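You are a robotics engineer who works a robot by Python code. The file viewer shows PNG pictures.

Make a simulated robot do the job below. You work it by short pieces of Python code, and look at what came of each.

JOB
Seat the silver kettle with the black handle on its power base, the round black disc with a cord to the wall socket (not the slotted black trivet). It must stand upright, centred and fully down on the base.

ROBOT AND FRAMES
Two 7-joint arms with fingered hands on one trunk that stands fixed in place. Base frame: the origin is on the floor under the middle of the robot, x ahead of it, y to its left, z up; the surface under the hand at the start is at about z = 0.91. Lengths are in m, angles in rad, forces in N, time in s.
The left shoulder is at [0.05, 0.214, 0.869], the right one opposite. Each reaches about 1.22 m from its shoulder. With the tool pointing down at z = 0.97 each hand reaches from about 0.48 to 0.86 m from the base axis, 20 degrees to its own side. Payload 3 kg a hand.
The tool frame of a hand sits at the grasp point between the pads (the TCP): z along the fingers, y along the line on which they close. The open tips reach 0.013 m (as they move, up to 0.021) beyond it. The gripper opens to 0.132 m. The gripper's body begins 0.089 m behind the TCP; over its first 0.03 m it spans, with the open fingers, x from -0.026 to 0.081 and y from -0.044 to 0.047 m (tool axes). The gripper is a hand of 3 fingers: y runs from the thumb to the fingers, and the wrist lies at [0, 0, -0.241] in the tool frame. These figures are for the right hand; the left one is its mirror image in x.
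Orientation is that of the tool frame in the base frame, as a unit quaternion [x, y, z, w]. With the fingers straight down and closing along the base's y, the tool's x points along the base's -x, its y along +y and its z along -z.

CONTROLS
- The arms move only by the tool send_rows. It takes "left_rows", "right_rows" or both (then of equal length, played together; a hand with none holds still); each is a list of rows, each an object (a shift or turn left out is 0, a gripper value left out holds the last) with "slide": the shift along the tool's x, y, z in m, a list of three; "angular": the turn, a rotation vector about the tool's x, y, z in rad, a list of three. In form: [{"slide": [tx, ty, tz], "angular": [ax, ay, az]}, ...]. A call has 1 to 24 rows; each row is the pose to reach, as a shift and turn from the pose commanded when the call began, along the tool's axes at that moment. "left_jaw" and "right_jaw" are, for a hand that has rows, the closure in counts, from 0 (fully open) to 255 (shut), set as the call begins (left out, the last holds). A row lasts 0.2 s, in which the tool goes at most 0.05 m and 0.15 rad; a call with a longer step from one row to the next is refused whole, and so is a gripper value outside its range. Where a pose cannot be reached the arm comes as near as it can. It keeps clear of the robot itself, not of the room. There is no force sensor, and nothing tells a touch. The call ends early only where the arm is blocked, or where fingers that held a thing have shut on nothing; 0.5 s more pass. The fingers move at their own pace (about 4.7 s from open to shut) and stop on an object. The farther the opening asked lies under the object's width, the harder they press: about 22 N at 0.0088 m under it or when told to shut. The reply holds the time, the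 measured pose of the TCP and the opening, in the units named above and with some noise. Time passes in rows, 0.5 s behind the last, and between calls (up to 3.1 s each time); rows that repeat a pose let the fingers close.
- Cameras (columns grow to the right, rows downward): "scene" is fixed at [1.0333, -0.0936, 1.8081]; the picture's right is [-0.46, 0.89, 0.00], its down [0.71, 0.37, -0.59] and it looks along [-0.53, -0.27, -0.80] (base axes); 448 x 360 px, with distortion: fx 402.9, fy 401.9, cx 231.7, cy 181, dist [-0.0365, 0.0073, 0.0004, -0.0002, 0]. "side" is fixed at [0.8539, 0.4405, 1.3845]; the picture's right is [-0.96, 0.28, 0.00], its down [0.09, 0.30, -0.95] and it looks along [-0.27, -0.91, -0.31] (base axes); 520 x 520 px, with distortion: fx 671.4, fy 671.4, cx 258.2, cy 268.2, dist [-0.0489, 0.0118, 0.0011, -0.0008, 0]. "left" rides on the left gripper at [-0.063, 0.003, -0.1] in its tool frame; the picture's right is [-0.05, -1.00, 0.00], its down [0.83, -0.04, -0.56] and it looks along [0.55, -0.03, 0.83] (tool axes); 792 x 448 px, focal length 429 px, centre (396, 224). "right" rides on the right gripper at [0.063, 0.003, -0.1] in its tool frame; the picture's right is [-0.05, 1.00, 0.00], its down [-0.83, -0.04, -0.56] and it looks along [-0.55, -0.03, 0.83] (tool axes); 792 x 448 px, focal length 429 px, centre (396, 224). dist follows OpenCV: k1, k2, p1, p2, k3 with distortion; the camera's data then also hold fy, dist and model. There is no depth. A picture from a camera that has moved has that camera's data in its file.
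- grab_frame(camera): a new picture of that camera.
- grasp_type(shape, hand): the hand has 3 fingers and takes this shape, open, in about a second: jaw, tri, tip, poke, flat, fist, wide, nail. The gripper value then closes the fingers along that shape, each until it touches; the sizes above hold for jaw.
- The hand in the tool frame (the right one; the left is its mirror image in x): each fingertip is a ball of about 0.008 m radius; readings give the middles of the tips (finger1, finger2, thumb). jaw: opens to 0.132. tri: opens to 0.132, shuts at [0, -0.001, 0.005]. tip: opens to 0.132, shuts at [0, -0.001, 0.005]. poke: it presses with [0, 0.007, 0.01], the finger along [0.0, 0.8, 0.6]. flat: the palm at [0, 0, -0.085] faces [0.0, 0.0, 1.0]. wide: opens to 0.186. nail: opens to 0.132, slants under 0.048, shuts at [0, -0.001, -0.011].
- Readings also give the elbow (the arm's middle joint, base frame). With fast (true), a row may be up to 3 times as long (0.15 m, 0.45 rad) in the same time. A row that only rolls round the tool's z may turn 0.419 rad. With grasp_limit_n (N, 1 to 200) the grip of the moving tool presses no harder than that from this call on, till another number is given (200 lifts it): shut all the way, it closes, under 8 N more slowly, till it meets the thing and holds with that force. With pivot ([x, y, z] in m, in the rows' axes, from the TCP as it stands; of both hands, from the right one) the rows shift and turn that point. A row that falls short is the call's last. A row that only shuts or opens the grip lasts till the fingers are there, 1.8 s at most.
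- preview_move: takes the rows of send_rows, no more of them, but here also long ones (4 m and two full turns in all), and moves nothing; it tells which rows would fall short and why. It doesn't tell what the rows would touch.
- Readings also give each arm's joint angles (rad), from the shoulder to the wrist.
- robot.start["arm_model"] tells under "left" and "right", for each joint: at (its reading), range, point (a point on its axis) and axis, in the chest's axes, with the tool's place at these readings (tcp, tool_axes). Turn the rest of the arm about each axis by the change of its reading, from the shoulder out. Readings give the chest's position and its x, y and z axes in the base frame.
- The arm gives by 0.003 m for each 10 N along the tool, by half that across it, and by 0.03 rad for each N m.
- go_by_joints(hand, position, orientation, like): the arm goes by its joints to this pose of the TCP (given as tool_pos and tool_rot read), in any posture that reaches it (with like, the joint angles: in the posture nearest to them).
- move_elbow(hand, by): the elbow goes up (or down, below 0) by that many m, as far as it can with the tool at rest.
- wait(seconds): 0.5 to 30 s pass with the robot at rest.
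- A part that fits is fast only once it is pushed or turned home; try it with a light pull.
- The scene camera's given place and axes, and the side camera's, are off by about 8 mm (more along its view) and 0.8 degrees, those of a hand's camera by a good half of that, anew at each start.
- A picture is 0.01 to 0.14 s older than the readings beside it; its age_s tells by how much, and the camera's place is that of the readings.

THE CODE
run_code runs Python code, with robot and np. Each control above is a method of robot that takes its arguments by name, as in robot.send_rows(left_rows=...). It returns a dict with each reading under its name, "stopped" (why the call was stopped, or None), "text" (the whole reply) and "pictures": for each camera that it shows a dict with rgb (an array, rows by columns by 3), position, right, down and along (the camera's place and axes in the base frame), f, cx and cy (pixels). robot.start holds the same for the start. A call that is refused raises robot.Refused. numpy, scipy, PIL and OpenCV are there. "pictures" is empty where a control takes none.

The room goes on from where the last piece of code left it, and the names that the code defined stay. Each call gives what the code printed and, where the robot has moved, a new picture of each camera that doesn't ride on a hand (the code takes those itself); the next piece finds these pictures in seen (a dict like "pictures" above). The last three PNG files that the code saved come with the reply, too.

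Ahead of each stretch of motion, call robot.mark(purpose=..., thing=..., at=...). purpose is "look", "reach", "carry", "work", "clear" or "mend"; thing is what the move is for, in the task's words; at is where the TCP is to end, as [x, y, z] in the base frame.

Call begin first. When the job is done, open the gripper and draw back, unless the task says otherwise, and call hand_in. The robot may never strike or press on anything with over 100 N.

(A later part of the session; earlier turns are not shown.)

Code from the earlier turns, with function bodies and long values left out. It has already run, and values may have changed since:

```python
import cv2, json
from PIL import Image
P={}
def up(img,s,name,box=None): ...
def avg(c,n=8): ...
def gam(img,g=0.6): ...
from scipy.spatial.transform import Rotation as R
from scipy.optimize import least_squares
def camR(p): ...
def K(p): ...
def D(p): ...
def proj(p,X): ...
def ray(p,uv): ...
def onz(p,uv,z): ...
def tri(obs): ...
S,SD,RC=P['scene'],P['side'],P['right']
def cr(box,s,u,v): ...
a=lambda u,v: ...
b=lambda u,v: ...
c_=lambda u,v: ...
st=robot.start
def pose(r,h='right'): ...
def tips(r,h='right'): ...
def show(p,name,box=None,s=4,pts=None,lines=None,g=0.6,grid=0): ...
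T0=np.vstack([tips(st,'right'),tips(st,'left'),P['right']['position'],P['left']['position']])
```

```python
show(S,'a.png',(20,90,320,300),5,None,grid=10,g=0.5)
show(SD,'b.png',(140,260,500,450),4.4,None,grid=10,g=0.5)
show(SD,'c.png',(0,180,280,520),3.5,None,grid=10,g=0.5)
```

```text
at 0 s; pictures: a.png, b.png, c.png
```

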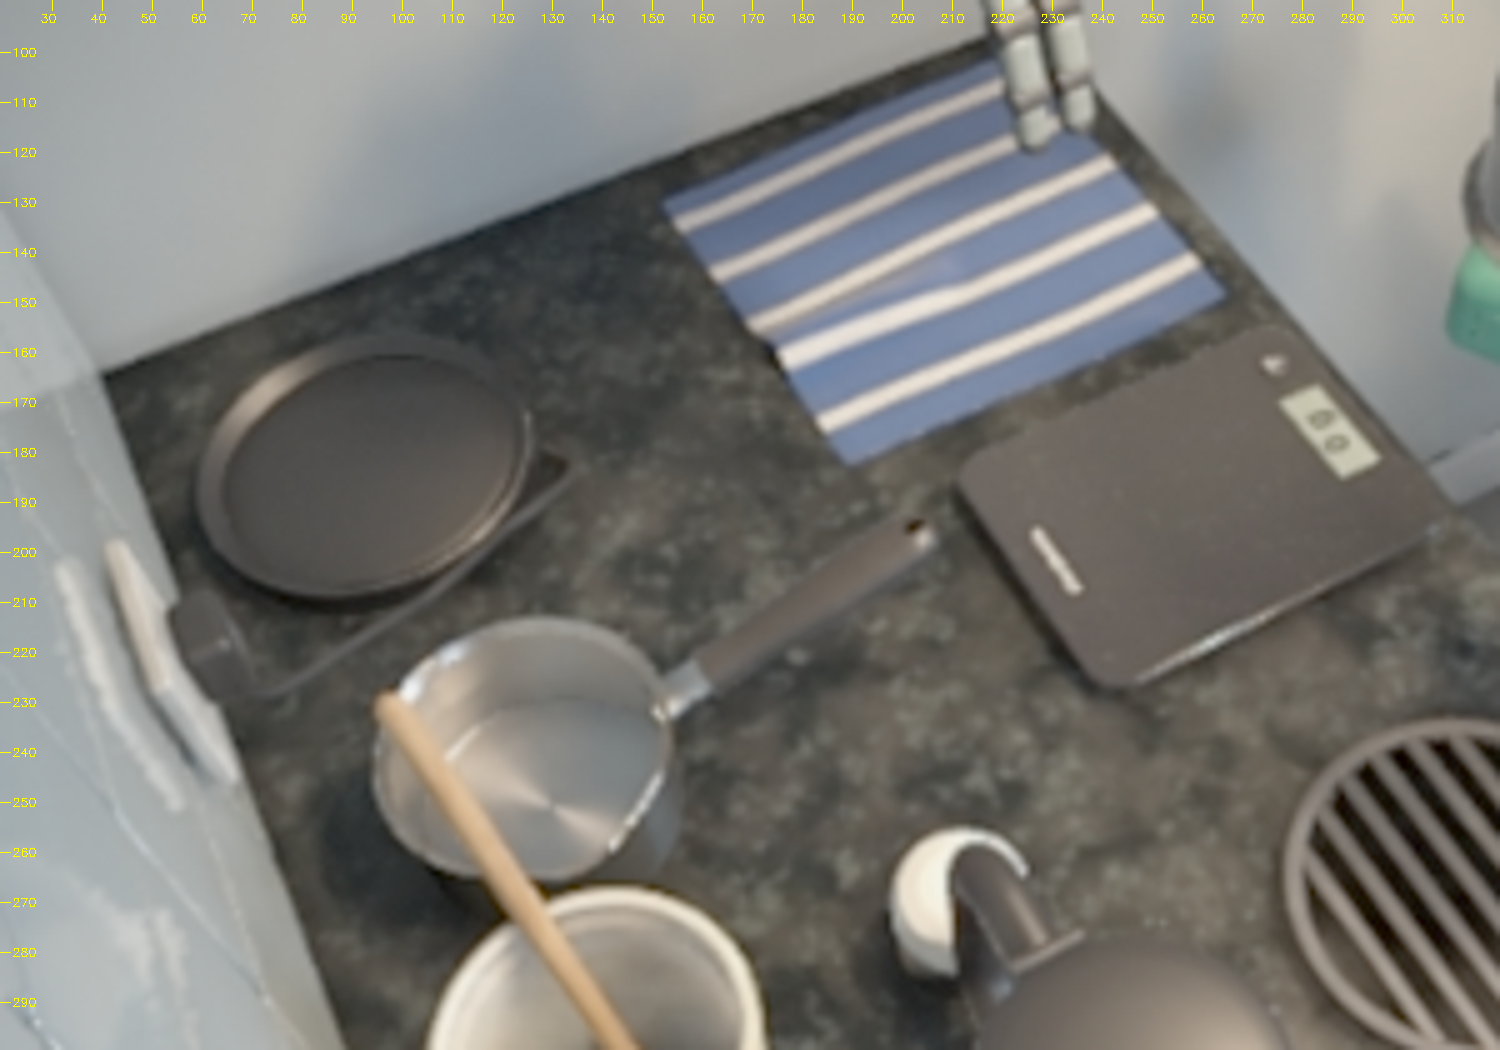

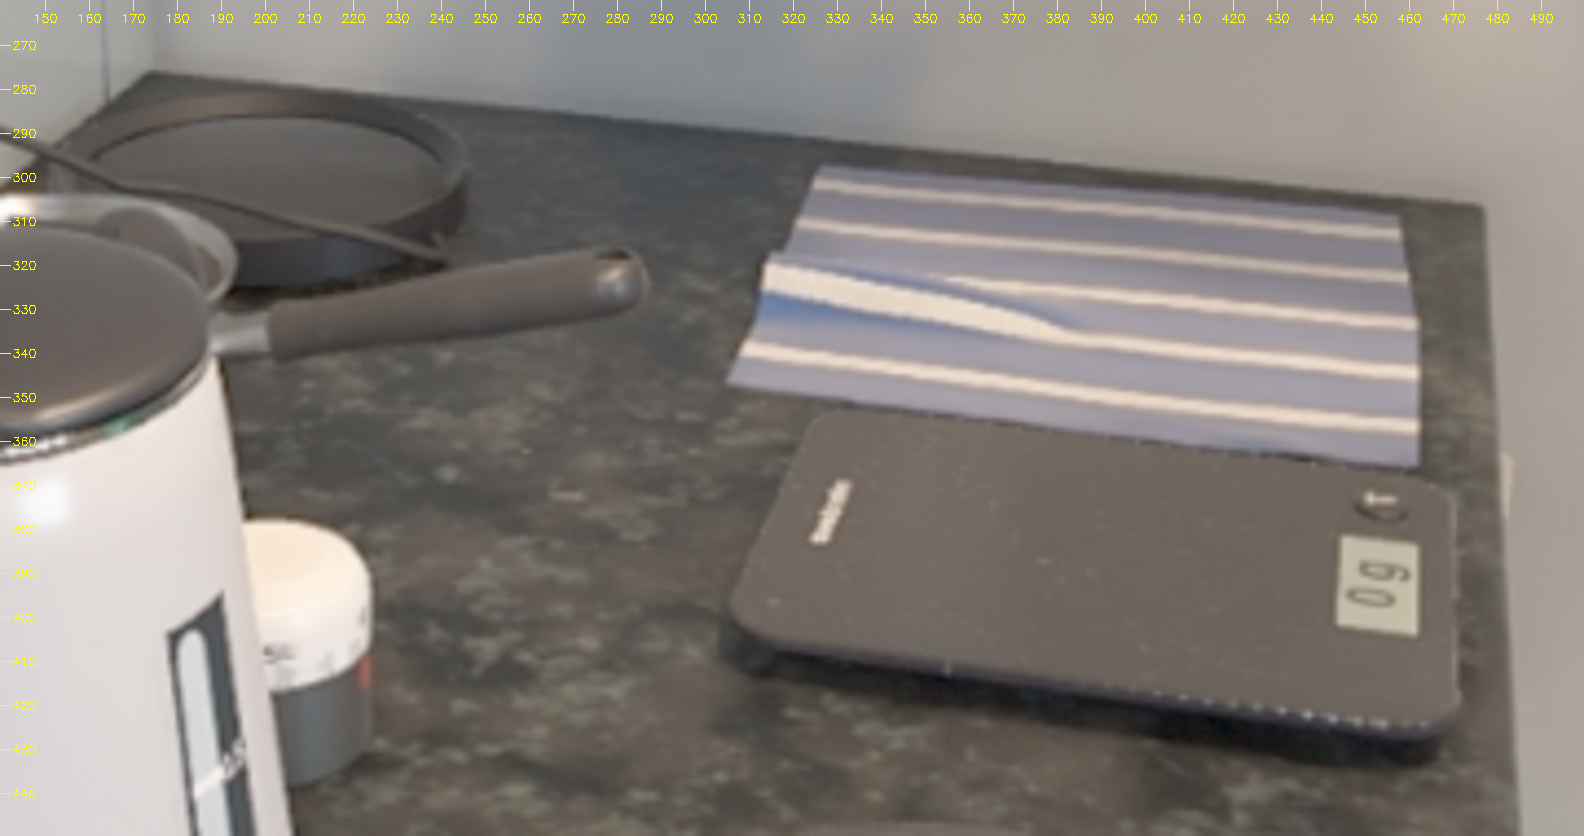

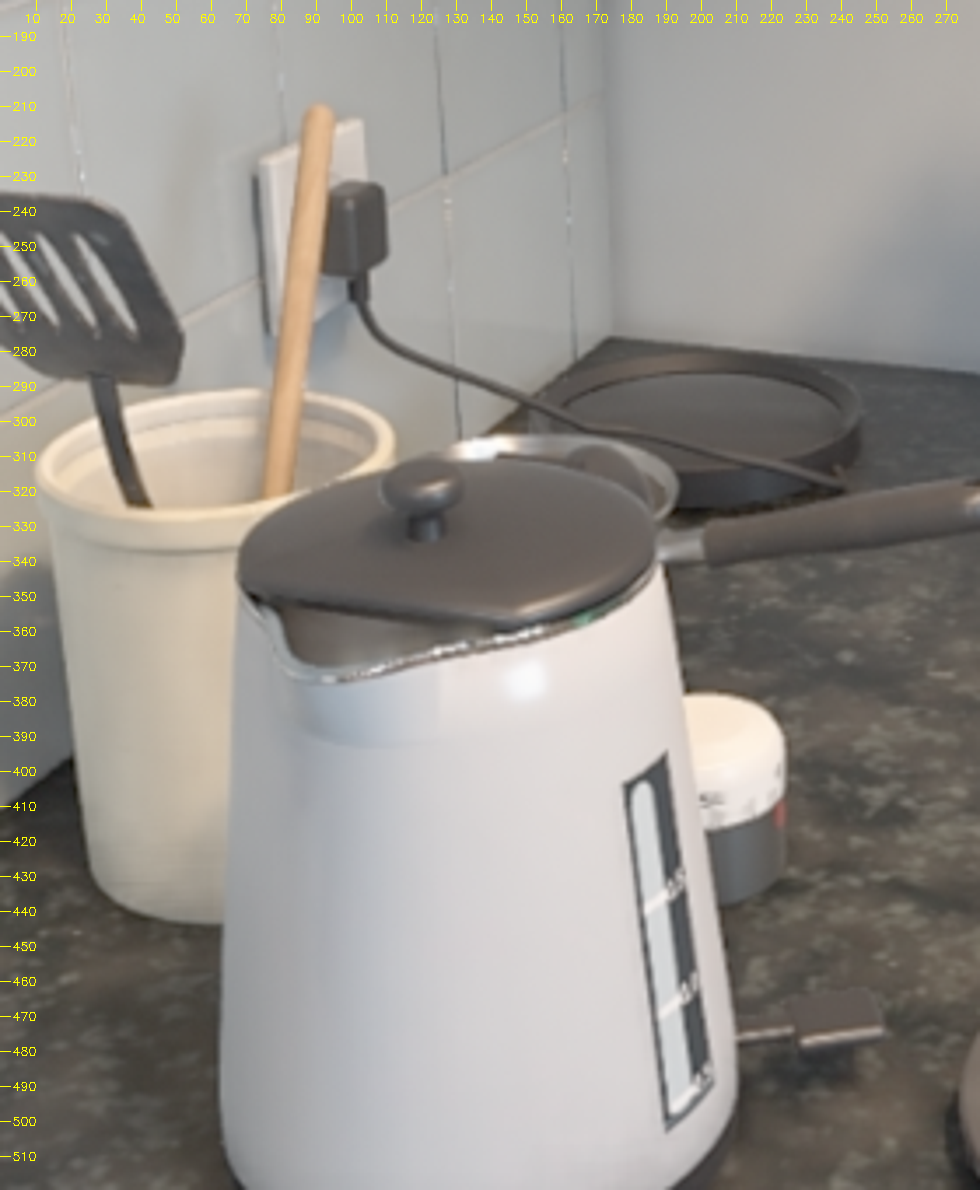

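```python
A=lambda u,v:cr((20,90),5,u,v); B=lambda u,v:cr((140,260),4.4,u,v); C=lambda u,v:cr((0,0),2,u,v)
A2=lambda u,v:cr((170,0),5,u,v); B2=lambda u,v:cr((310,40),5,u,v); B3=lambda u,v:cr((0,180),3.5,u,v)
views={'S':('scene',S),'SD':('side',SD),'R0':('right',RC)}
def corr(p,x):
    M=camR(p); M2=R.from_rotvec(x[3:6]).as_matrix()@M
    q=dict(p); q['position']=np.array(p['position'])+x[:3]@M; q['right'],q['down'],q['along']=M2; return q
LM={ # name: (plane dz or None, obs)
'corner':(0,{'S':A(103,376),'SD':B(150,72),'R0':C(380,740)}),
'cl1':(0.002,{'S':A(662,203),'SD':B(820,165),'R0':C(277,275)}),
'cl2':(0.002,{'S':A(848,467),'SD':B(726,383),'R0':C(797,265)}),
'cl3':(0.002,{'S':A(1227,294),'SD':B(1420,468)}),
'st1':(0.002,{'S':A(678,224),'SD':B(813,183),'R0':C(327,274)}),
'st2':(0.002,{'S':A(714,275),'SD':B(798,225),'R0':C(431,272)}),
'st5':(0.002,{'S':A(820,425),'SD':B(743,349),'R0':C(722,266)}),
'st5b':(0.002,{'S':A(1197,259),'SD':B(1418,427)}),
'st4b':(0.002,{'S':A(1155,208),'SD':B(1418,374)}),
'st3b':(0.002,{'S':A(1112,160),'SD':B(1417,324)}),
'logo':(None,{'S':A(1056,561),'SD':B(831,512),'R0':C(1104,139)}),
'd1':(None,{'S':A(1280,402),'SD':B(1341,535)}),
'd2':(None,{'S':A(1319,384),'SD':B(1419,543)}),
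'd3':(None,{'S':A(1381,459),'SD':B(1417,636)}),
'd4':(None,{'S':A(1343,479),'SD':B(1336,626)}),
'hole':(None,{'S':A(914,525),'SD':B(615,255),'R0':C(1113,403)}),
'knob':(None,{'S':a(571,560),'SD':b(362,235)}),
'spoon':(None,{'S':A(391,705),'SD':B3(319,119)}),
'lc1':(None,{'S':a(790,612),'SD':b(465,395)}),
'sock1':(None,{'S':A(122,541),'SD':B3(362,119)}),
}
KN=[('S',T0[0],A2(327,566),1),('S',T0[1],A2(283,586),1),('S',T0[2],A2(133,401),1),('S',T0[3],A2(1184,1006),1),('S',T0[4],A2(1226,981),1),('S',T0[5],A2(933,758),1),
('SD',T0[0],B2(310,791),1),('SD',T0[1],B2(227,787),1.5),
('R0',T0[0],C(1335,316),3),('R0',T0[1],C(1290,460),3),('R0',T0[2],C(276,435),3)]
def BA():
    names=list(LM); X0=np.array([tri([(views[v][1],uv) for v,uv in LM[n][1].items()])[0] for n in names])
    idx={'scene':0,'side':1,'right':2}
    def cams(x): return {v:corr(p,x[6*idx[c]:6*idx[c]+6]) for v,(c,p) in views.items()}
    def res(x):
        cs=cams(x); zt=x[18]; X=x[19:].reshape(-1,3); r=[]
        for i,s in enumerate([1,1,.55]):
            r+=list(x[6*i:6*i+3]/(np.array([.006,.006,.01])*s))+list(x[6*i+3:6*i+6]/(np.radians(.6)*s))
        r.append((zt-.91)/.006)
        for n,Xi in zip(names,X):
            dz,o=LM[n]
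            if dz is not None: r.append((Xi[2]-zt-dz)/.001)
            for v,uv in o.items(): r+=list((proj(cs[v],Xi)[0]-uv)/(0.5 if v in('S','SD') else 1.0))
        for v,Xk,uv,s in KN: r+=list((proj(cs[v],Xk)[0]-uv)/s/0.7)
        return np.array(r)
    sol=least_squares(res,np.r_[np.zeros(18),.91,X0.ravel()],loss='soft_l1',x_scale=0.01)
    x=sol.x; cs=cams(x)
    print(x[:18].reshape(3,6),'zt',x[18],'cost',sol.cost)
    for n,Xi in zip(names,x[19:].reshape(-1,3)): print(n,Xi,{v:np.round(proj(cs[v],Xi)[0]-uv,1).tolist() for v,uv in LM[n][1].items()})
    for v,Xk,uv,s in KN: print(v,np.round(proj(cs[v],Xk)[0]-uv,1))
    return x,cs,dict(zip(names,x[19:].reshape(-1,3)))
xc,cs,XL=BA()
def fitcirc(Pp):
    Pp=np.array(Pp)[:,:2]; s=np.linalg.lstsq(np.c_[2*Pp,np.ones(len(Pp))],(Pp**2).sum(1),rcond=None)[0]; r=np.sqrt(s[2]+s[0]**2+s[1]**2); return s[:2],r,np.std(np.linalg.norm(Pp-s[:2],axis=1))
outR=[c_(*p) for p in [(121,400),(150,297),(240,220),(350,180),(450,172),(560,184),(680,225),(790,293),(860,375),(886,460),(865,555),(790,640),(680,690),(560,706),(430,692),(300,645),(200,570),(140,485)]]
inR=[c_(*p) for p in [(178,390),(190,325),(195,460),(250,540),(330,601),(430,643),(550,658),(660,645),(760,600),(820,540),(842,450)]]
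outS=[A(*p) for p in [(197,495),(215,425),(270,367),(340,338),(410,333),(480,357),(524,402),(533,450),(515,505),(460,560),(390,592),(320,598),(255,580),(212,540)]]
for z in [.925,.93,.935,.94,.945]:
    print(z,fitcirc(onz(cs['R0'],outR,z)),fitcirc(onz(cs['S'],outS,z)),fitcirc(onz(cs['R0'],inR,z)))
```

```text
[[-0.005   0.0014  0.     -0.0168  0.0027 -0.0042]
 [-0.0006  0.0023  0.0115 -0.005  -0.0039  0.003 ]
 [ 0.0005 -0.0008 -0.0012  0.0038  0.0043  0.0013]] zt 0.9117914258781051 cost 14.413038529834342
corner [ 0.6352 -0.9432  0.9124] {'S': [-1.0, 0.2], 'SD': [0.3, 0.1], 'R0': [0.2, -0.7]}
cl1 [ 0.368  -0.7279  0.9137] {'S': [-0.0, -0.0], 'SD': [0.1, 0.0], 'R0': [0.1, 0.2]}
cl2 [ 0.4907 -0.5179  0.914 ] {'S': [0.3, -0.3], 'SD': [-0.1, 0.3], 'R0': [-0.2, 0.3]}
cl3 [ 0.2775 -0.3841  0.9136] {'S': [0.1, 0.1], 'SD': [0.0, -0.1]}
st1 [ 0.3797 -0.7075  0.9138] {'S': [0.1, 0.3], 'SD': [0.0, -0.0], 'R0': [-0.2, 0.1]}
st2 [ 0.4041 -0.6649  0.9134] {'S': [0.1, 0.1], 'SD': [-0.2, -0.4], 'R0': [0.0, -0.4]}
st5 [ 0.4728 -0.5476  0.9136] {'S': [0.2, -0.1], 'SD': [-0.1, -0.1], 'R0': [-0.0, -0.1]}
st5b [ 0.2602 -0.4125  0.9139] {'S': [-0.1, 0.0], 'SD': [0.0, 0.0]}
st4b [ 0.2338 -0.4537  0.9138] {'S': [-0.2, 0.2], 'SD': [0.1, -0.0]}
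st3b [ 0.2074 -0.496   0.9137] {'S': [-0.0, 0.1], 'SD': [0.0, -0.1]}
logo [ 0.5046 -0.3798  0.9306] {'S': [0.4, -0.1], 'SD': [0.2, 0.1], 'R0': [-0.1, 1.0]}
d1 [ 0.3509 -0.3189  0.9301] {'S': [0.2, -0.3], 'SD': [-0.1, 0.1]}
d2 [ 0.331  -0.3042  0.9318] {'S': [0.0, -0.0], 'SD': [-0.0, 0.0]}
d3 [ 0.3639 -0.2535  0.9306] {'S': [-0.0, 0.0], 'SD': [0.0, -0.0]}
d4 [ 0.3842 -0.2668  0.9299] {'S': [0.2, -0.4], 'SD': [-0.2, 0.1]}
hole [ 0.5666 -0.4241  1.0115] {'S': [0.6, -0.0], 'SD': [-0.1, -0.0], 'R0': [-0.3, 0.2]}
knob [ 0.809  -0.1821  1.1325] {'S': [0.1, -0.2], 'SD': [-0.1, 0.1]}
spoon [ 0.8177 -0.4924  1.1659] {'S': [-0.0, 0.1], 'SD': [0.1, -0.0]}
lc1 [ 0.7909 -0.1375  1.1085] {'S': [-0.2, 0.5], 'SD': [0.2, -0.1]}
sock1 [ 0.7919 -0.6704  1.1233] {'S': [0.1, -0.2], 'SD': [-0.2, 0.1]}
S [-0.4 -0. ]
S [-0.4 -0.4]
S [-0.7 -0.6]
S [-0.6  0.4]
S [-0.9  0.1]
S [0.7 0.7]
SD [0.2 0.3]
SD [-0.1 -0.8]
R0 [-0.1 -3. ]
R0 [ 1.4 -0.5]
R0 [-0.1  1.5]
0.925 (array([ 0.6273, -0.7542]), np.float64(0.09202137461749482), np.float64(0.00038074164662601183)) (array([ 0.6164, -0.7546]), np.float64(0.0929687091746179), np.float64(0.0018526913212638051)) (array([ 0.6226, -0.7481]), np.float64(0.07943413193508551), np.float64(0.00043187521811923586))
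0.93 (array([ 0.6237, -0.7499]), np.float64(0.09076432281169812), np.float64(0.00037554055094124537)) (array([ 0.6188, -0.7509]), np.float64(0.0924418137676173), np.float64(0.0018421912879038088)) (array([ 0.619 , -0.7439]), np.float64(0.07834902731232708), np.float64(0.00042597561571631717))
0.935 (array([ 0.62  , -0.7456]), np.float64(0.08950727100590948), np.float64(0.0003703394552564705)) (array([ 0.6212, -0.7472]), np.float64(0.09191491836060883), np.float64(0.0018316912545437967)) (array([ 0.6154, -0.7397]), np.float64(0.07726392268955905), np.float64(0.0004200760133134007))
0.94 (array([ 0.6164, -0.7413]), np.float64(0.08825021920012166), np.float64(0.0003651383595716871)) (array([ 0.6235, -0.7434]), np.float64(0.09138802295360209), np.float64(0.0018211912211838046)) (array([ 0.6119, -0.7355]), np.float64(0.0761788180668036), np.float64(0.0004141764109104566))
0.945 (array([ 0.6128, -0.737 ]), np.float64(0.08699316739432836), np.float64(0.00035993726388689184)) (array([ 0.6259, -0.7397]), np.float64(0.09086112754660321), np.float64(0.0018106911878238052)) (array([ 0.6083, -0.7312]), np.float64(0.07509371344403909), np.float64(0.00040827680850751463))
at 0 s; pictures: none, as the robot has not moved
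```

```python
Sc,SDc=cs['S'],cs['SD']
print('spout',tri([(Sc,a(728,875)),(SDc,b(235,455))]))
print('lid corner2',tri([(Sc,a(478,805)),(SDc,b(160,350))]))
print('handle top?',tri([(Sc,a(285,195)),(SDc,b(568,222))]))
print('hinge',onz(Sc,[a(340,355),a(455,292)],1.115))
print('timer',onz(Sc,[a(255,225)],0.97))
print('lever',onz(SDc,[b(840,845),b(890,860),b(725,862)],0.93))
print('pan',fitcirc(onz(Sc,[A(375,765),A(440,652),A(545,617),A(650,665),A(672,740),A(612,850),A(520,878),A(420,845)],0.985)))
print('crock',fitcirc(onz(Sc,np.array([(318,910),(350,835),(430,803),(500,840),(520,900),(360,985)])/3,1.07)))
print('backwall',onz(cs['R0'],[C(380,740),C(680,744),C(1127,752)],.912))
print('sidewall',onz(cs['R0'],[C(380,740),C(235,377),C(87,0)],.912))
def circ(c,r,z,n=60): t=np.linspace(0,2*np.pi,n); return np.c_[c[0]+r*np.cos(t),c[1]+r*np.sin(t),np.full(n,z)]
kc=np.array([0.809,-0.182]); az=np.radians(-122); h=np.array([np.cos(az),np.sin(az),0]); Z=np.array([0,0,1.])
k0=np.r_[kc,0]
L=[circ(kc,.062,1.108),circ(kc,.08,.935),circ(kc,.076,.912),np.array([k0+h*r+Z*z for r,z in [(.06,1.09),(.118,1.09),(.118,.96),(.08,.96)]])]
show(Sc,'a.png',(180,240,320,360),8,None,L); show(SDc,'b.png',(30,260,310,520),4,None,L)
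def rel(p0,q0,p,q): return {'slide':q0.inv().apply(p-p0).tolist(),'angular':(q0.inv()*q).as_rotvec().tolist()}
def gori(h,pitch,roll,yaw=0,up=1):
    n=np.cross(Z,h); M=R.from_matrix(np.c_[Z,h,n])  # x up, y h, z n
    q=R.from_rotvec(Z*np.radians(yaw))*M*R.from_rotvec([0,-np.radians(pitch),0])*R.from_rotvec([0,0,np.radians(roll+(0 if up>0 else 180))])
    return q
p0,q0=pose(st)
for up_ in (1,-1):
    q=gori(h,15,35,0,up_); print(q.as_matrix().T, (q0.inv()*q).magnitude())
    g=k0+h*.118+Z*1.055
    r=robot.preview_move(right_rows=[rel(p0,q0,g-0.12*q.apply([0,0,1])+0.02*Z,q),rel(p0,q0,g,q)]); print(r['text'])
```

```text
spout (array([ 0.8446, -0.1273,  1.105 ]), [array([ 0.2, -0.6]), array([-1.1,  0.5])])
lid corner2 (array([ 0.8581, -0.1794,  1.1096]), [array([-0. ,  0.1]), array([ 0.1, -0. ])])
handle top? (array([ 0.7435, -0.2892,  1.0867]), [array([ 0.2, -0.4]), array([-0.7,  0.3])])
hinge [[ 0.7849 -0.2514  1.115 ]
 [ 0.7593 -0.2352  1.115 ]]
timer [[ 0.709  -0.3232  0.97  ]]
lever [[ 0.6877 -0.1931  0.93  ]
 [ 0.6762 -0.1824  0.93  ]
 [ 0.7205 -0.1942  0.93  ]]
pan (array([ 0.7425, -0.5344]), np.float64(0.06910118262548545), np.float64(0.0018656443585421205))
crock (array([ 0.8662, -0.3867]), np.float64(0.0631147891221961), np.float64(0.0012674304445466852))
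backwall [[ 0.6365 -0.9451  0.912 ]
 [ 0.748  -0.7699  0.912 ]
 [ 0.9172 -0.5081  0.912 ]]
sidewall [[ 0.6365 -0.9451  0.912 ]
 [ 0.3938 -0.7916  0.912 ]
 [ 0.2506 -0.6998  0.912 ]]
[[-0.1242 -0.5988  0.7912]
 [-0.56   -0.616  -0.554 ]
 [ 0.8192 -0.5119 -0.2588]] 2.6121388131695427
right hand would fall short: row 1, 2 (row 1: the arm would meet the other arm; short by 0.183 m and 1.361 rad; no clear posture reaches the last pose from here; it does with the tool turned by [-0.035, -0.157, 0.209] rad about the base axes)
right fingertips at the last pose, as now bent (base frame): [[0.707, -0.337, 1.021], [0.71, -0.323, 1.002], [0.792, -0.238, 1.094]]
[[ 0.1242  0.5988 -0.7912]
 [ 0.56    0.616   0.554 ]
 [ 0.8192 -0.5119 -0.2588]] 1.4467364567260865
right hand would fall short: row 1, 2 (row 1: the arm would meet the other arm; short by 0.063 m and 0.262 rad; no clear posture reaches the last pose from here; it does with the tool turned by [0.14, 0.157, 0.14] rad about the base axes)
right fingertips at the last pose, as now bent (base frame): [[0.793, -0.232, 1.084], [0.791, -0.246, 1.103], [0.708, -0.33, 1.011]]
at 0 s; pictures: scene, side, a.png, b.png
```

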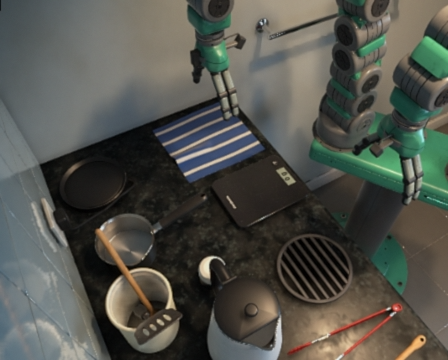

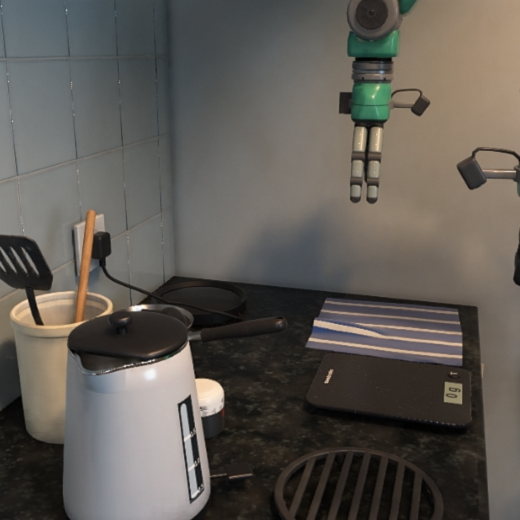

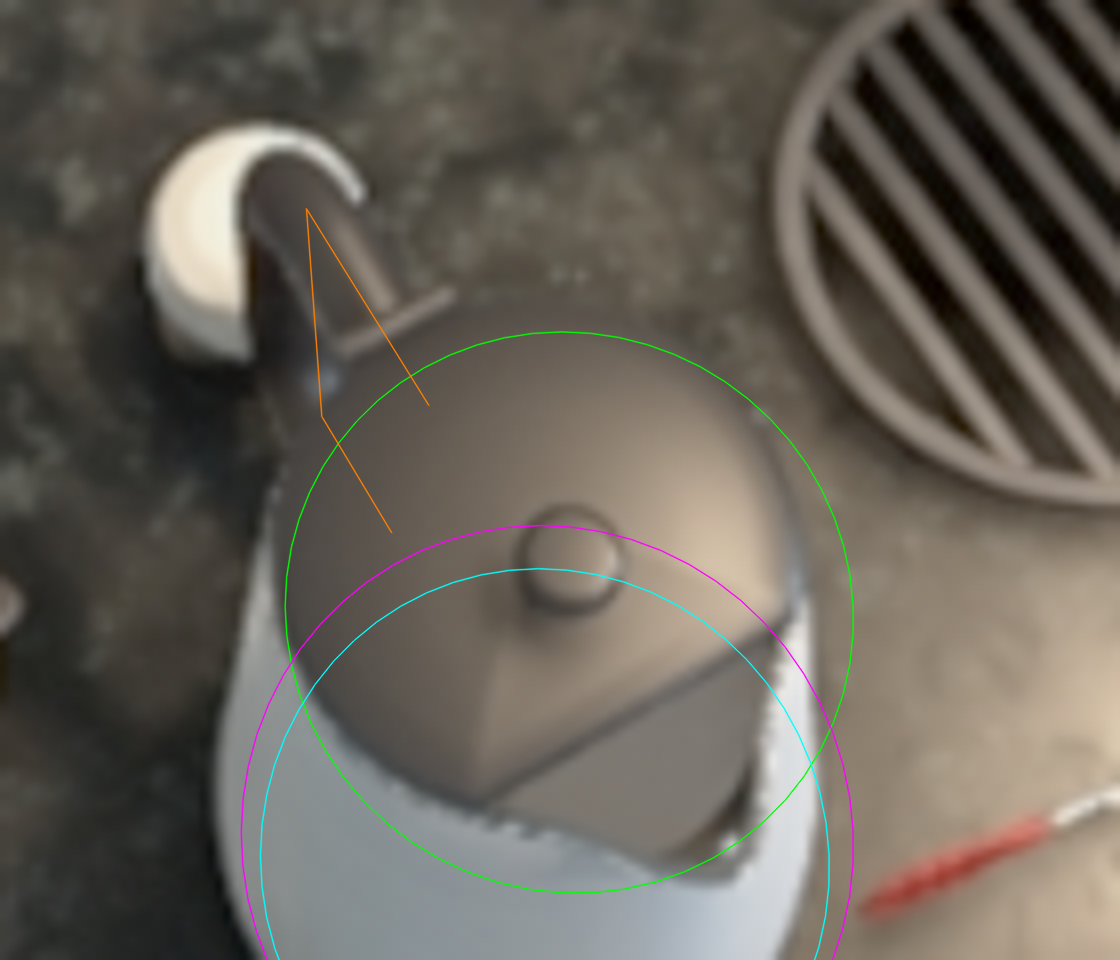

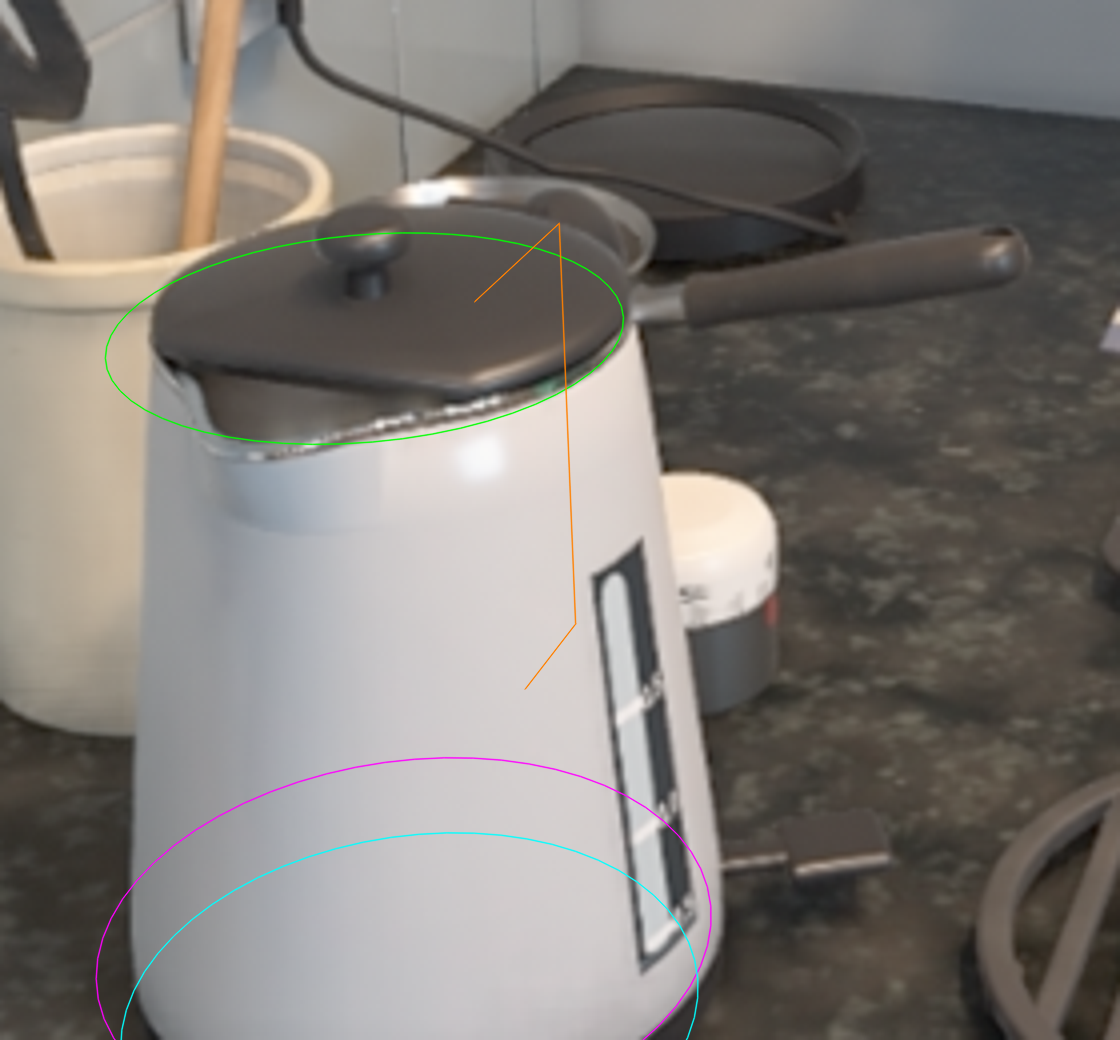

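```python
def ontool(p,r,uv,x):
    pp,q=pose(r); o=q.inv().apply(p['position']-pp); d=q.inv().apply(ray(p,uv)); return o+d*((x-o[0])/d[:,0])[:,None]
for w in(.008,.0095,.011):
    print(w,ontool(cs['R0'],st,[C(188,468),C(115,662)],w),ontool(cs['R0'],st,[C(1432,335),C(1545,527)],w+.0117))
AM=st['arm_model']; chest=np.array([0,0,0.954])
def fk(hand,j):
    m=AM[hand]; Rm=R.identity(); t=np.zeros(3); pts=[]
    for i in range(7):
        pt=np.array(m['point'][i]); pts.append(Rm.apply(pt)+t+chest)
        Ri=R.from_rotvec(np.array(m['axis'][i])*(j[i]-m['at'][i]))
        t=t+Rm.apply(pt-Ri.apply(pt)); Rm=Rm*Ri
    return Rm.apply(m['tcp'])+t+chest, Rm*R.from_matrix(np.array(m['tool_axes']).T), np.array(pts)
def ik(hand,p,q,j0,w=0.01):
    rg=np.array(AM[hand]['range']); sc=np.array([1,3,2,4,1,3,1.])
    def f(j):
        pp,qq,_=fk(hand,j); return np.r_[(pp-p)*5,(qq*q.inv()).as_rotvec(),w*sc*(j-j0)]
    s=least_squares(f,np.clip(j0,rg[:,0]+1e-3,rg[:,1]-1e-3),bounds=(rg[:,0],rg[:,1])); return s.x,np.linalg.norm(s.fun[:6])
kc=np.array([0.802,-0.193]);k0=np.r_[kc,0]; n=np.cross(Z,h)
bar=k0+h*.113
qpre=gori(h,12,25); ppre=bar-0.075*n+Z*1.065
j=np.array(st['right_joint angles']); rv=(q0.inv()*qpre).as_rotvec(); print(np.linalg.norm(rv),ppre)
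for s in np.linspace(0,1,11):
    p=p0+(ppre-p0)*s; q=q0*R.from_rotvec(rv*s); j,e=ik('right',p,q,j); pts=fk('right',j)[2]
    print(round(s,1),j,round(e,3),'tcp',p,'wrist',p-q.apply([0,0,.241]),'elb',pts[3])
L=[circ(kc,.058,1.108),circ(kc,.078,.935),circ(kc,.074,.912),np.array([k0+h*r+Z*z for r,z in [(.06,1.09),(.113,1.09),(.113,.96),(.08,.96)]])]
show(Sc,'a.png',(180,240,320,360),8,None,L); show(SDc,'b.png',(30,260,310,520),4,None,L+[circ([.709,-.323],.027,.912),circ([.709,-.323],.027,.965)])
```

```text
0.008 [[ 0.008  -0.0734 -0.0153]
 [ 0.008  -0.0611 -0.0469]] [[ 0.0197  0.07   -0.0174]
 [ 0.0197  0.0594 -0.0492]]
0.0095 [[ 0.0095 -0.0713 -0.0176]
 [ 0.0095 -0.0594 -0.0484]] [[ 0.0212  0.0678 -0.0202]
 [ 0.0212  0.0575 -0.051 ]]
0.011 [[ 0.011  -0.0693 -0.0198]
 [ 0.011  -0.0576 -0.0498]] [[ 0.0227  0.0656 -0.023 ]
 [ 0.0227  0.0557 -0.0527]]
2.756563481297861 [ 0.6785 -0.2491  1.065 ]
0.0 [ 0.5266  0.0505  0.052   0.2978 -0.1049  0.5983 -1.6396] 0.0 tcp [ 0.4159 -0.4733  1.1903] wrist [ 0.4154 -0.4732  1.4313] elb [ 0.2036 -0.3386  1.4901]
0.1 [ 0.409   0.0534 -0.0048  0.3139 -0.1639  0.5621 -1.7151] 0.0 tcp [ 0.4422 -0.4509  1.1778] wrist [ 0.4503 -0.4094  1.415 ] elb [ 0.2321 -0.2942  1.4899]
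0.2 [ 0.2947  0.0607 -0.0626  0.3309 -0.222   0.5236 -1.7762] 0.0 tcp [ 0.4684 -0.4285  1.1652] wrist [ 0.4759 -0.346   1.3916] elb [ 0.2565 -0.2468  1.4837]
0.3 [ 0.1878  0.0726 -0.1212  0.3486 -0.2807  0.483  -1.8243] 0.0 tcp [ 0.4947 -0.406   1.1527] wrist [ 0.4925 -0.2861  1.3617] elb [ 0.2763 -0.1976  1.4711]
0.4 [ 0.0927  0.0887 -0.1815  0.3668 -0.3412  0.4403 -1.86  ] 0.0 tcp [ 0.5209 -0.3836  1.1402] wrist [ 0.5007 -0.2325  1.3268] elb [ 0.2914 -0.1479  1.4517]
0.5 [ 0.014   0.1083 -0.2455  0.3855 -0.4043  0.3949 -1.8825] 0.0 tcp [ 0.5472 -0.3612  1.1277] wrist [ 0.5018 -0.1876  1.2885] elb [ 0.3015 -0.0993  1.4251]
0.6 [-0.0427  0.1304 -0.3169  0.4042 -0.4703  0.3465 -1.8894] 0.0 tcp [ 0.5735 -0.3388  1.1151] wrist [ 0.4979 -0.1531  1.2488] elb [ 0.3065 -0.0535  1.3904]
0.7 [-0.0697  0.1534 -0.4028  0.4217 -0.5372  0.295  -1.8785] 0.0 tcp [ 0.5997 -0.3163  1.1026] wrist [ 0.4911 -0.1298  1.2097] elb [ 0.3058 -0.013   1.3462]
0.8 [-0.056   0.1738 -0.5127  0.4351 -0.5982  0.241  -1.852 ] 0.0 tcp [ 0.626  -0.2939  1.0901] wrist [ 0.484  -0.1179  1.1733] elb [0.2985 0.0176 1.291 ]
0.9 [-0.025   0.1989 -0.6283  0.4585 -0.7946  0.1825 -1.6651] 0.001 tcp [ 0.6523 -0.2715  1.0775] wrist [ 0.479  -0.1166  1.1412] elb [0.2878 0.0341 1.2269]
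1.0 [-0.1946  0.249  -0.4106  0.6231 -2.0574  0.3042 -0.6424] 0.001 tcp [ 0.6785 -0.2491  1.065 ] wrist [ 0.4786 -0.1242  1.1151] elb [0.333  0.0308 1.2613]
at 0 s; pictures: a.png, b.png
```

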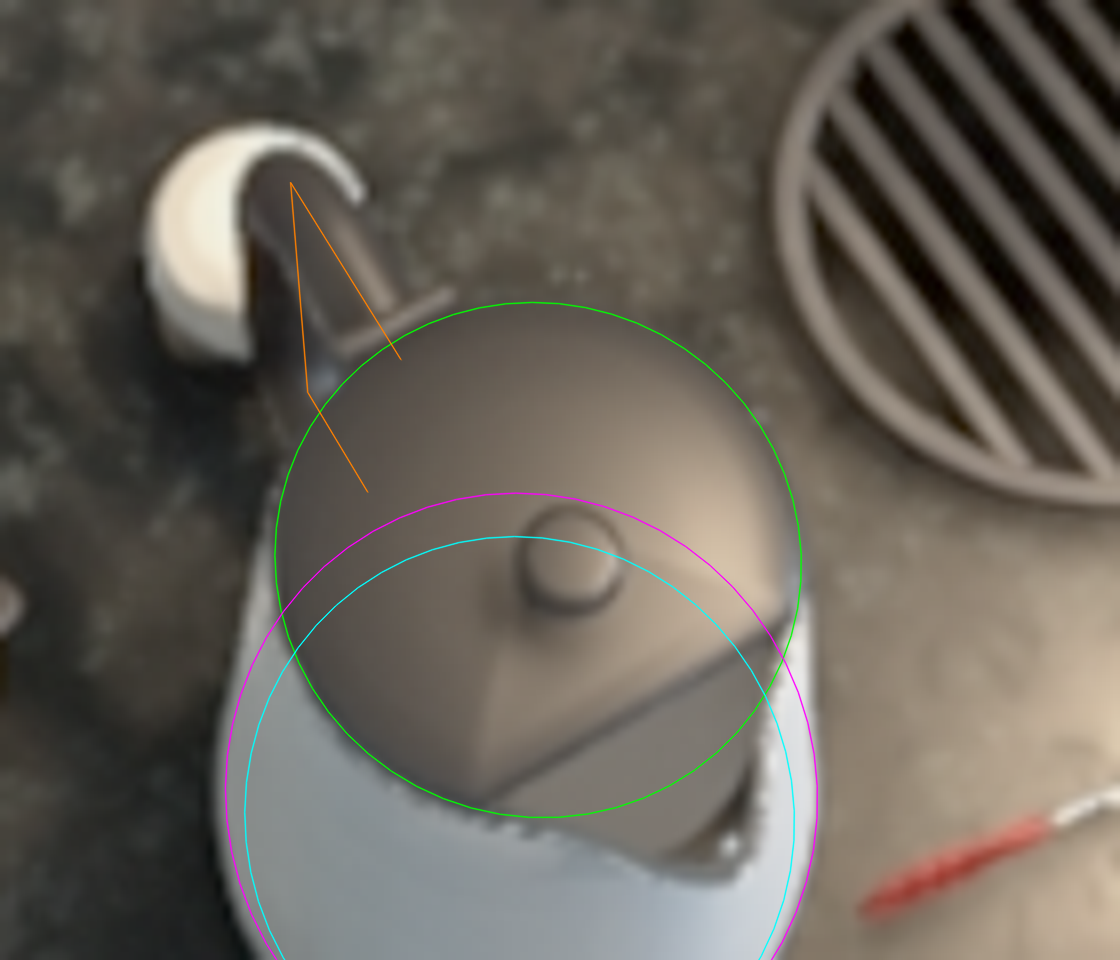

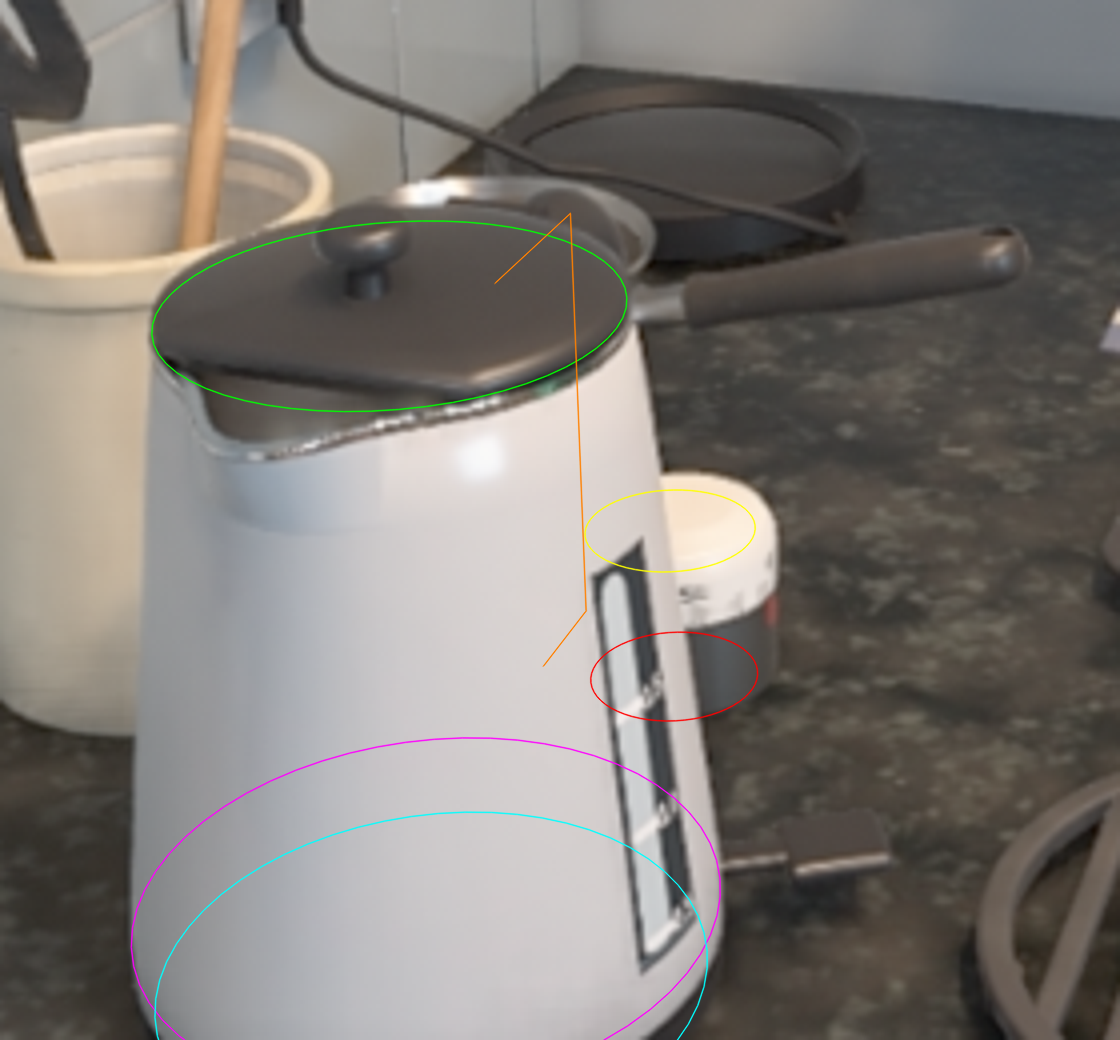

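```python
def ik3(p,q,j3,j0):
    rg=np.array(AM['right']['range']); 
    def f(j):
        pp,qq,_=fk('right',j); return np.r_[(pp-p)*5,(qq*q.inv()).as_rotvec(),j[2]-j3]
    s=least_squares(f,j0,bounds=(rg[:,0],rg[:,1])); return s.x,np.linalg.norm(s.fun)
bc=np.array([0.620,-0.746,0])
qg=gori(h,5,45); pg=bar+0.03*n+Z*1.04
Ry=R.from_rotvec(Z*np.radians(-46)); pp_=bc+Ry.apply(pg-k0)+Z*.017; qp_=Ry*qg
for nm,p,q in [('pre',ppre,qpre),('grasp',pg,qg),('place',pp_,qp_),('mid',pg+Z*.13-0.12*n,qg)]:
    print(nm,p)
    for j3 in(-.3,0,.2):
        for j0 in([-.2,.25,0,.5,-2.3,.4,-.5],[-.2,.25,0,.5,.8,-.4,2.6]):
            j,e=ik3(p,q,j3,j0); print('  ',j,round(e,3),fk('right',j)[2][3])
```

```text
pre [ 0.6785 -0.2491  1.065 ]
   [-0.2675  0.2481 -0.3     0.6231 -2.0579  0.3457 -0.772 ] 0.0 [0.3497 0.0157 1.2895]
   [ 0.1665  0.1827 -0.3     0.4593  1.066  -0.1909  1.7575] 0.0 [ 0.3765 -0.1246  1.3519]
   [-0.4343  0.2258 -0.      0.6165 -2.1493  0.4542 -1.1327] 0.0 [ 0.3827 -0.0637  1.3468]
   [-0.0316  0.2225 -0.      0.4646  0.7862 -0.2925  1.5761] 0.0 [ 0.4124 -0.2062  1.3503]
   [-0.5154  0.1993  0.2     0.6108 -2.2835  0.5227 -1.3977] 0.0 [ 0.3914 -0.1405  1.3572]
   [-0.1754  0.2283  0.2     0.4583  0.6135 -0.3363  1.4115] 0.0 [ 0.4166 -0.2549  1.3283]
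grasp [ 0.7676 -0.3047  1.04  ]
   [-0.0295  0.296  -0.3     0.5269 -2.0907  0.3796 -0.6516] 0.0 [ 0.4183 -0.0608  1.2391]
   [ 0.3471  0.2565 -0.3     0.3612  1.0605 -0.2128  1.9524] 0.0 [ 0.4314 -0.2007  1.2809]
   [-0.2383  0.2845 -0.      0.5413 -2.3333  0.4661 -0.8744] 0.0 [ 0.4414 -0.1227  1.2812]
   [ 0.0662  0.2835  0.      0.3702  0.7154 -0.2669  1.8589] 0.0 [ 0.4501 -0.2442  1.2824]
   [-0.3561  0.267   0.2     0.54   -2.5215  0.5101 -1.0896] 0.0 [ 0.4402 -0.1801  1.2872]
   [-0.121   0.2827  0.2     0.3619  0.5209 -0.2821  1.7467] 0.0 [ 0.4453 -0.271   1.2699]
place [ 0.5157 -0.7988  1.057 ]
   [ 0.7671  0.2948 -0.3     0.481  -1.999   0.3504 -0.8404] 0.0 [ 0.4164 -0.3698  1.2405]
   [ 1.15    0.26   -0.3     0.3335  1.1925 -0.1998  1.789 ] 0.0 [ 0.325  -0.4807  1.2773]
   [ 0.5328  0.285  -0.      0.5024 -2.2752  0.4332 -0.9962] 0.0 [ 0.3943 -0.4213  1.2807]
   [ 0.8448  0.2848  0.      0.3438  0.8176 -0.2467  1.7385] 0.0 [ 0.3139 -0.5169  1.2809]
   [ 0.3942  0.2681  0.2     0.5007 -2.464   0.4749 -1.1822] 0.0 [ 0.3588 -0.4554  1.2861]
   [ 0.6441  0.2837  0.2     0.3344  0.6161 -0.2594  1.6436] 0.0 [ 0.2959 -0.5291  1.2687]
mid [ 0.6658 -0.2411  1.17  ]
   [-0.3144  0.1897 -0.3     0.6227 -1.9816  0.3415 -0.5864] 0.0 [0.3031 0.0179 1.3456]
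   [ 0.1462  0.1156 -0.3     0.4687  1.1049 -0.1796  2.0161] 0.0 [ 0.3199 -0.11    1.406 ]
   [-0.4836  0.1636 -0.      0.6156 -2.0774  0.4634 -0.9503] 0.0 [ 0.3297 -0.0712  1.4082]
   [-0.0505  0.1605  0.      0.4732  0.8238 -0.2965  1.8195] 0.0 [ 0.3608 -0.2019  1.411 ]
   [-0.5635  0.134   0.2     0.611  -2.2256  0.5414 -1.2119] 0.0 [ 0.3408 -0.1537  1.415 ]
   [-0.1958  0.1682  0.2     0.4663  0.645  -0.3499  1.6427] 0.0 [ 0.3726 -0.2563  1.3862]
at 0 s; pictures: none, as the robot has not moved
```

```python
def ease(N,ramp=3):
    v=np.array([min(1,(i+1)/(ramp+1),(N-i)/(ramp+1)) for i in range(N)],float); return np.cumsum(v)/v.sum()
qpre=gori(h,8,25); ppre=bar-0.07*n+Z*1.045
campred=dict(RC); campred['position']=ppre+qpre.apply([.063,.003,-.1])
campred['right'],campred['down'],campred['along']=qpre.apply([[-.05,1,0],[-.83,-.04,-.56],[-.55,-.03,.83]])
print(proj(campred,L[3]),proj(campred,[[.703,-.325,.97],[.802,-.193,.912]]))
rv=(q0.inv()*qpre).as_rotvec()
rr=[rel(p0,q0,p0+(ppre-p0)*s+Z*0.025*np.sin(np.pi*s),q0*R.from_rotvec(rv*s)) for s in ease(24)]
pl,ql=pose(st,'left'); sh=np.array([.05,.214,0])
def lrows(ang):
    out=[]
    for s in list(ease(13))+[1]*11:
        Rz=R.from_rotvec(Z*ang*s); out.append(rel(pl,ql,sh+Rz.apply(pl-sh),Rz*ql))
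    return out
for ang in (.4,.55):
    r=robot.preview_move(right_rows=rr,left_rows=lrows(ang)); print(ang,r['text']); print({k:v for k,v in r.items() if k not in('text','pictures')})
```

```text
[[200.6898  67.4456]
 [321.535   -8.8392]
 [463.9665 236.4473]
 [407.2146 259.7673]] [[567.6537 199.7837]
 [331.085  348.606 ]]
0.4 every row is in reach
left fingertips at the last pose, as now bent (base frame): [[0.528, 0.183, 1.152], [0.504, 0.185, 1.152], [0.501, 0.036, 1.154]]
right fingertips at the last pose, as now bent (base frame): [[0.646, -0.314, 1.023], [0.649, -0.304, 1.001], [0.726, -0.199, 1.075]]
{'stopped': None, 'every row is in reach': '', 'left fingertips at the last pose, as now bent (base frame)': [[0.528, 0.183, 1.152], [0.504, 0.185, 1.152], [0.501, 0.036, 1.154]], 'right fingertips at the last pose, as now bent (base frame)': [[0.646, -0.314, 1.023], [0.649, -0.304, 1.001], [0.726, -0.199, 1.075]]}
0.55 every row is in reach
left fingertips at the last pose, as now bent (base frame): [[0.527, 0.255, 1.152], [0.503, 0.254, 1.152], [0.522, 0.105, 1.154]]
right fingertips at the last pose, as now bent (base frame): [[0.646, -0.314, 1.023], [0.649, -0.304, 1.001], [0.726, -0.199, 1.075]]
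{'stopped': None, 'every row is in reach': '', 'left fingertips at the last pose, as now bent (base frame)': [[0.527, 0.255, 1.152], [0.503, 0.254, 1.152], [0.522, 0.105, 1.154]], 'right fingertips at the last pose, as now bent (base frame)': [[0.646, -0.314, 1.023], [0.649, -0.304, 1.001], [0.726, -0.199, 1.075]]}
at 0 s; pictures: scene, side
```

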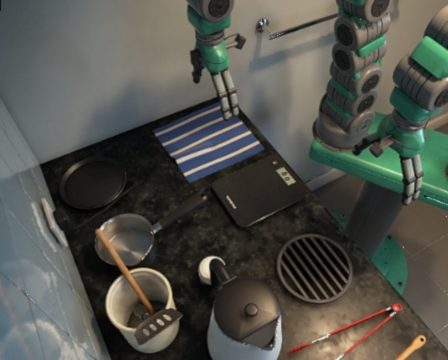

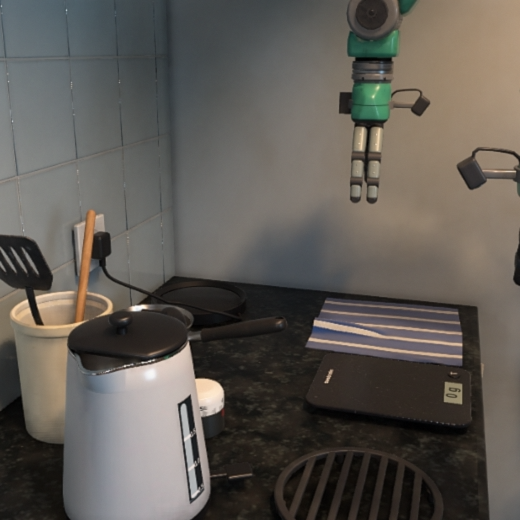

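```python
qpre=gori(h,5,25); ppre=bar-0.085*n+Z*1.052
rv=(q0.inv()*qpre).as_rotvec()
rr=[rel(p0,q0,p0+(ppre-p0)*s+Z*0.025*np.sin(np.pi*s),q0*R.from_rotvec(rv*s)) for s in ease(24)]
pv=robot.preview_move(right_rows=rr,left_rows=lrows(.5)); print(pv['text'])
if pv['text'].startswith('every row'):
    robot.mark(purpose='reach',thing='black handle of the silver kettle',at=ppre.tolist())
    r1=robot.send_rows(right_rows=rr,left_rows=lrows(.5),right_jaw=155); print(r1['text'])
    R1=avg('right',4); S1=avg('scene',4); SD1=avg('side',4)
    print(ppre,qpre.as_quat())
    show(corr(R1,xc[12:18]),'a.png',None,2,tips(r1),L,grid=20)
```

```text
every row is in reach
left fingertips at the last pose, as now bent (base frame): [[0.528, 0.231, 1.152], [0.504, 0.231, 1.152], [0.517, 0.082, 1.154]]
right fingertips at the last pose, as now bent (base frame): [[0.634, -0.307, 1.03], [0.638, -0.297, 1.008], [0.712, -0.19, 1.082]]
clock: 5.3
left_tool_pos: [0.5163, 0.1566, 1.1555]
left_tool_rot: [0.001, 1.0, 0.0, 0.001]
left_opening: 0.1318
left_shape: jaw
left_fingertips: [[-0.0116, 0.0738, 0.0049], [0.0116, 0.0743, 0.0047], [0.0002, -0.0749, 0.0042]]
left_joint angles: [-0.267, 0.063, 0.093, 0.311, -0.183, 0.567, 1.777]
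left_elbow: [0.2707, 0.2079, 1.476]
right_tool_pos: [0.6691, -0.2436, 1.0503]
right_tool_rot: [0.648, -0.352, 0.674, 0.041]
right_opening: 0.0508
right_shape: jaw
right_fingertips: [[0.0123, 0.034, 0.0047], [-0.0118, 0.0347, 0.0054], [-0.0002, -0.0353, 0.0033]]
right_joint angles: [-0.354, 0.147, -0.599, 0.625, -1.721, 0.159, -0.864]
right_elbow: [0.2565, 0.0462, 1.1905]
left joints allow a turn about the tool's z of: [5.061, -1.396]
right joints allow a turn about the tool's z of: [4.538, -2.094]
chest position: [0.0008, -0.0004, 0.9538]
chest axes: [[1.0, 0.0, 0.0], [0.0, 1.0, 0.0], [0.0, 0.0, 1.0]]
[ 0.67   -0.2438  1.052 ] [ 0.6479 -0.3518  0.6743  0.0412]
at 5 s; pictures: scene, side, a.png
```

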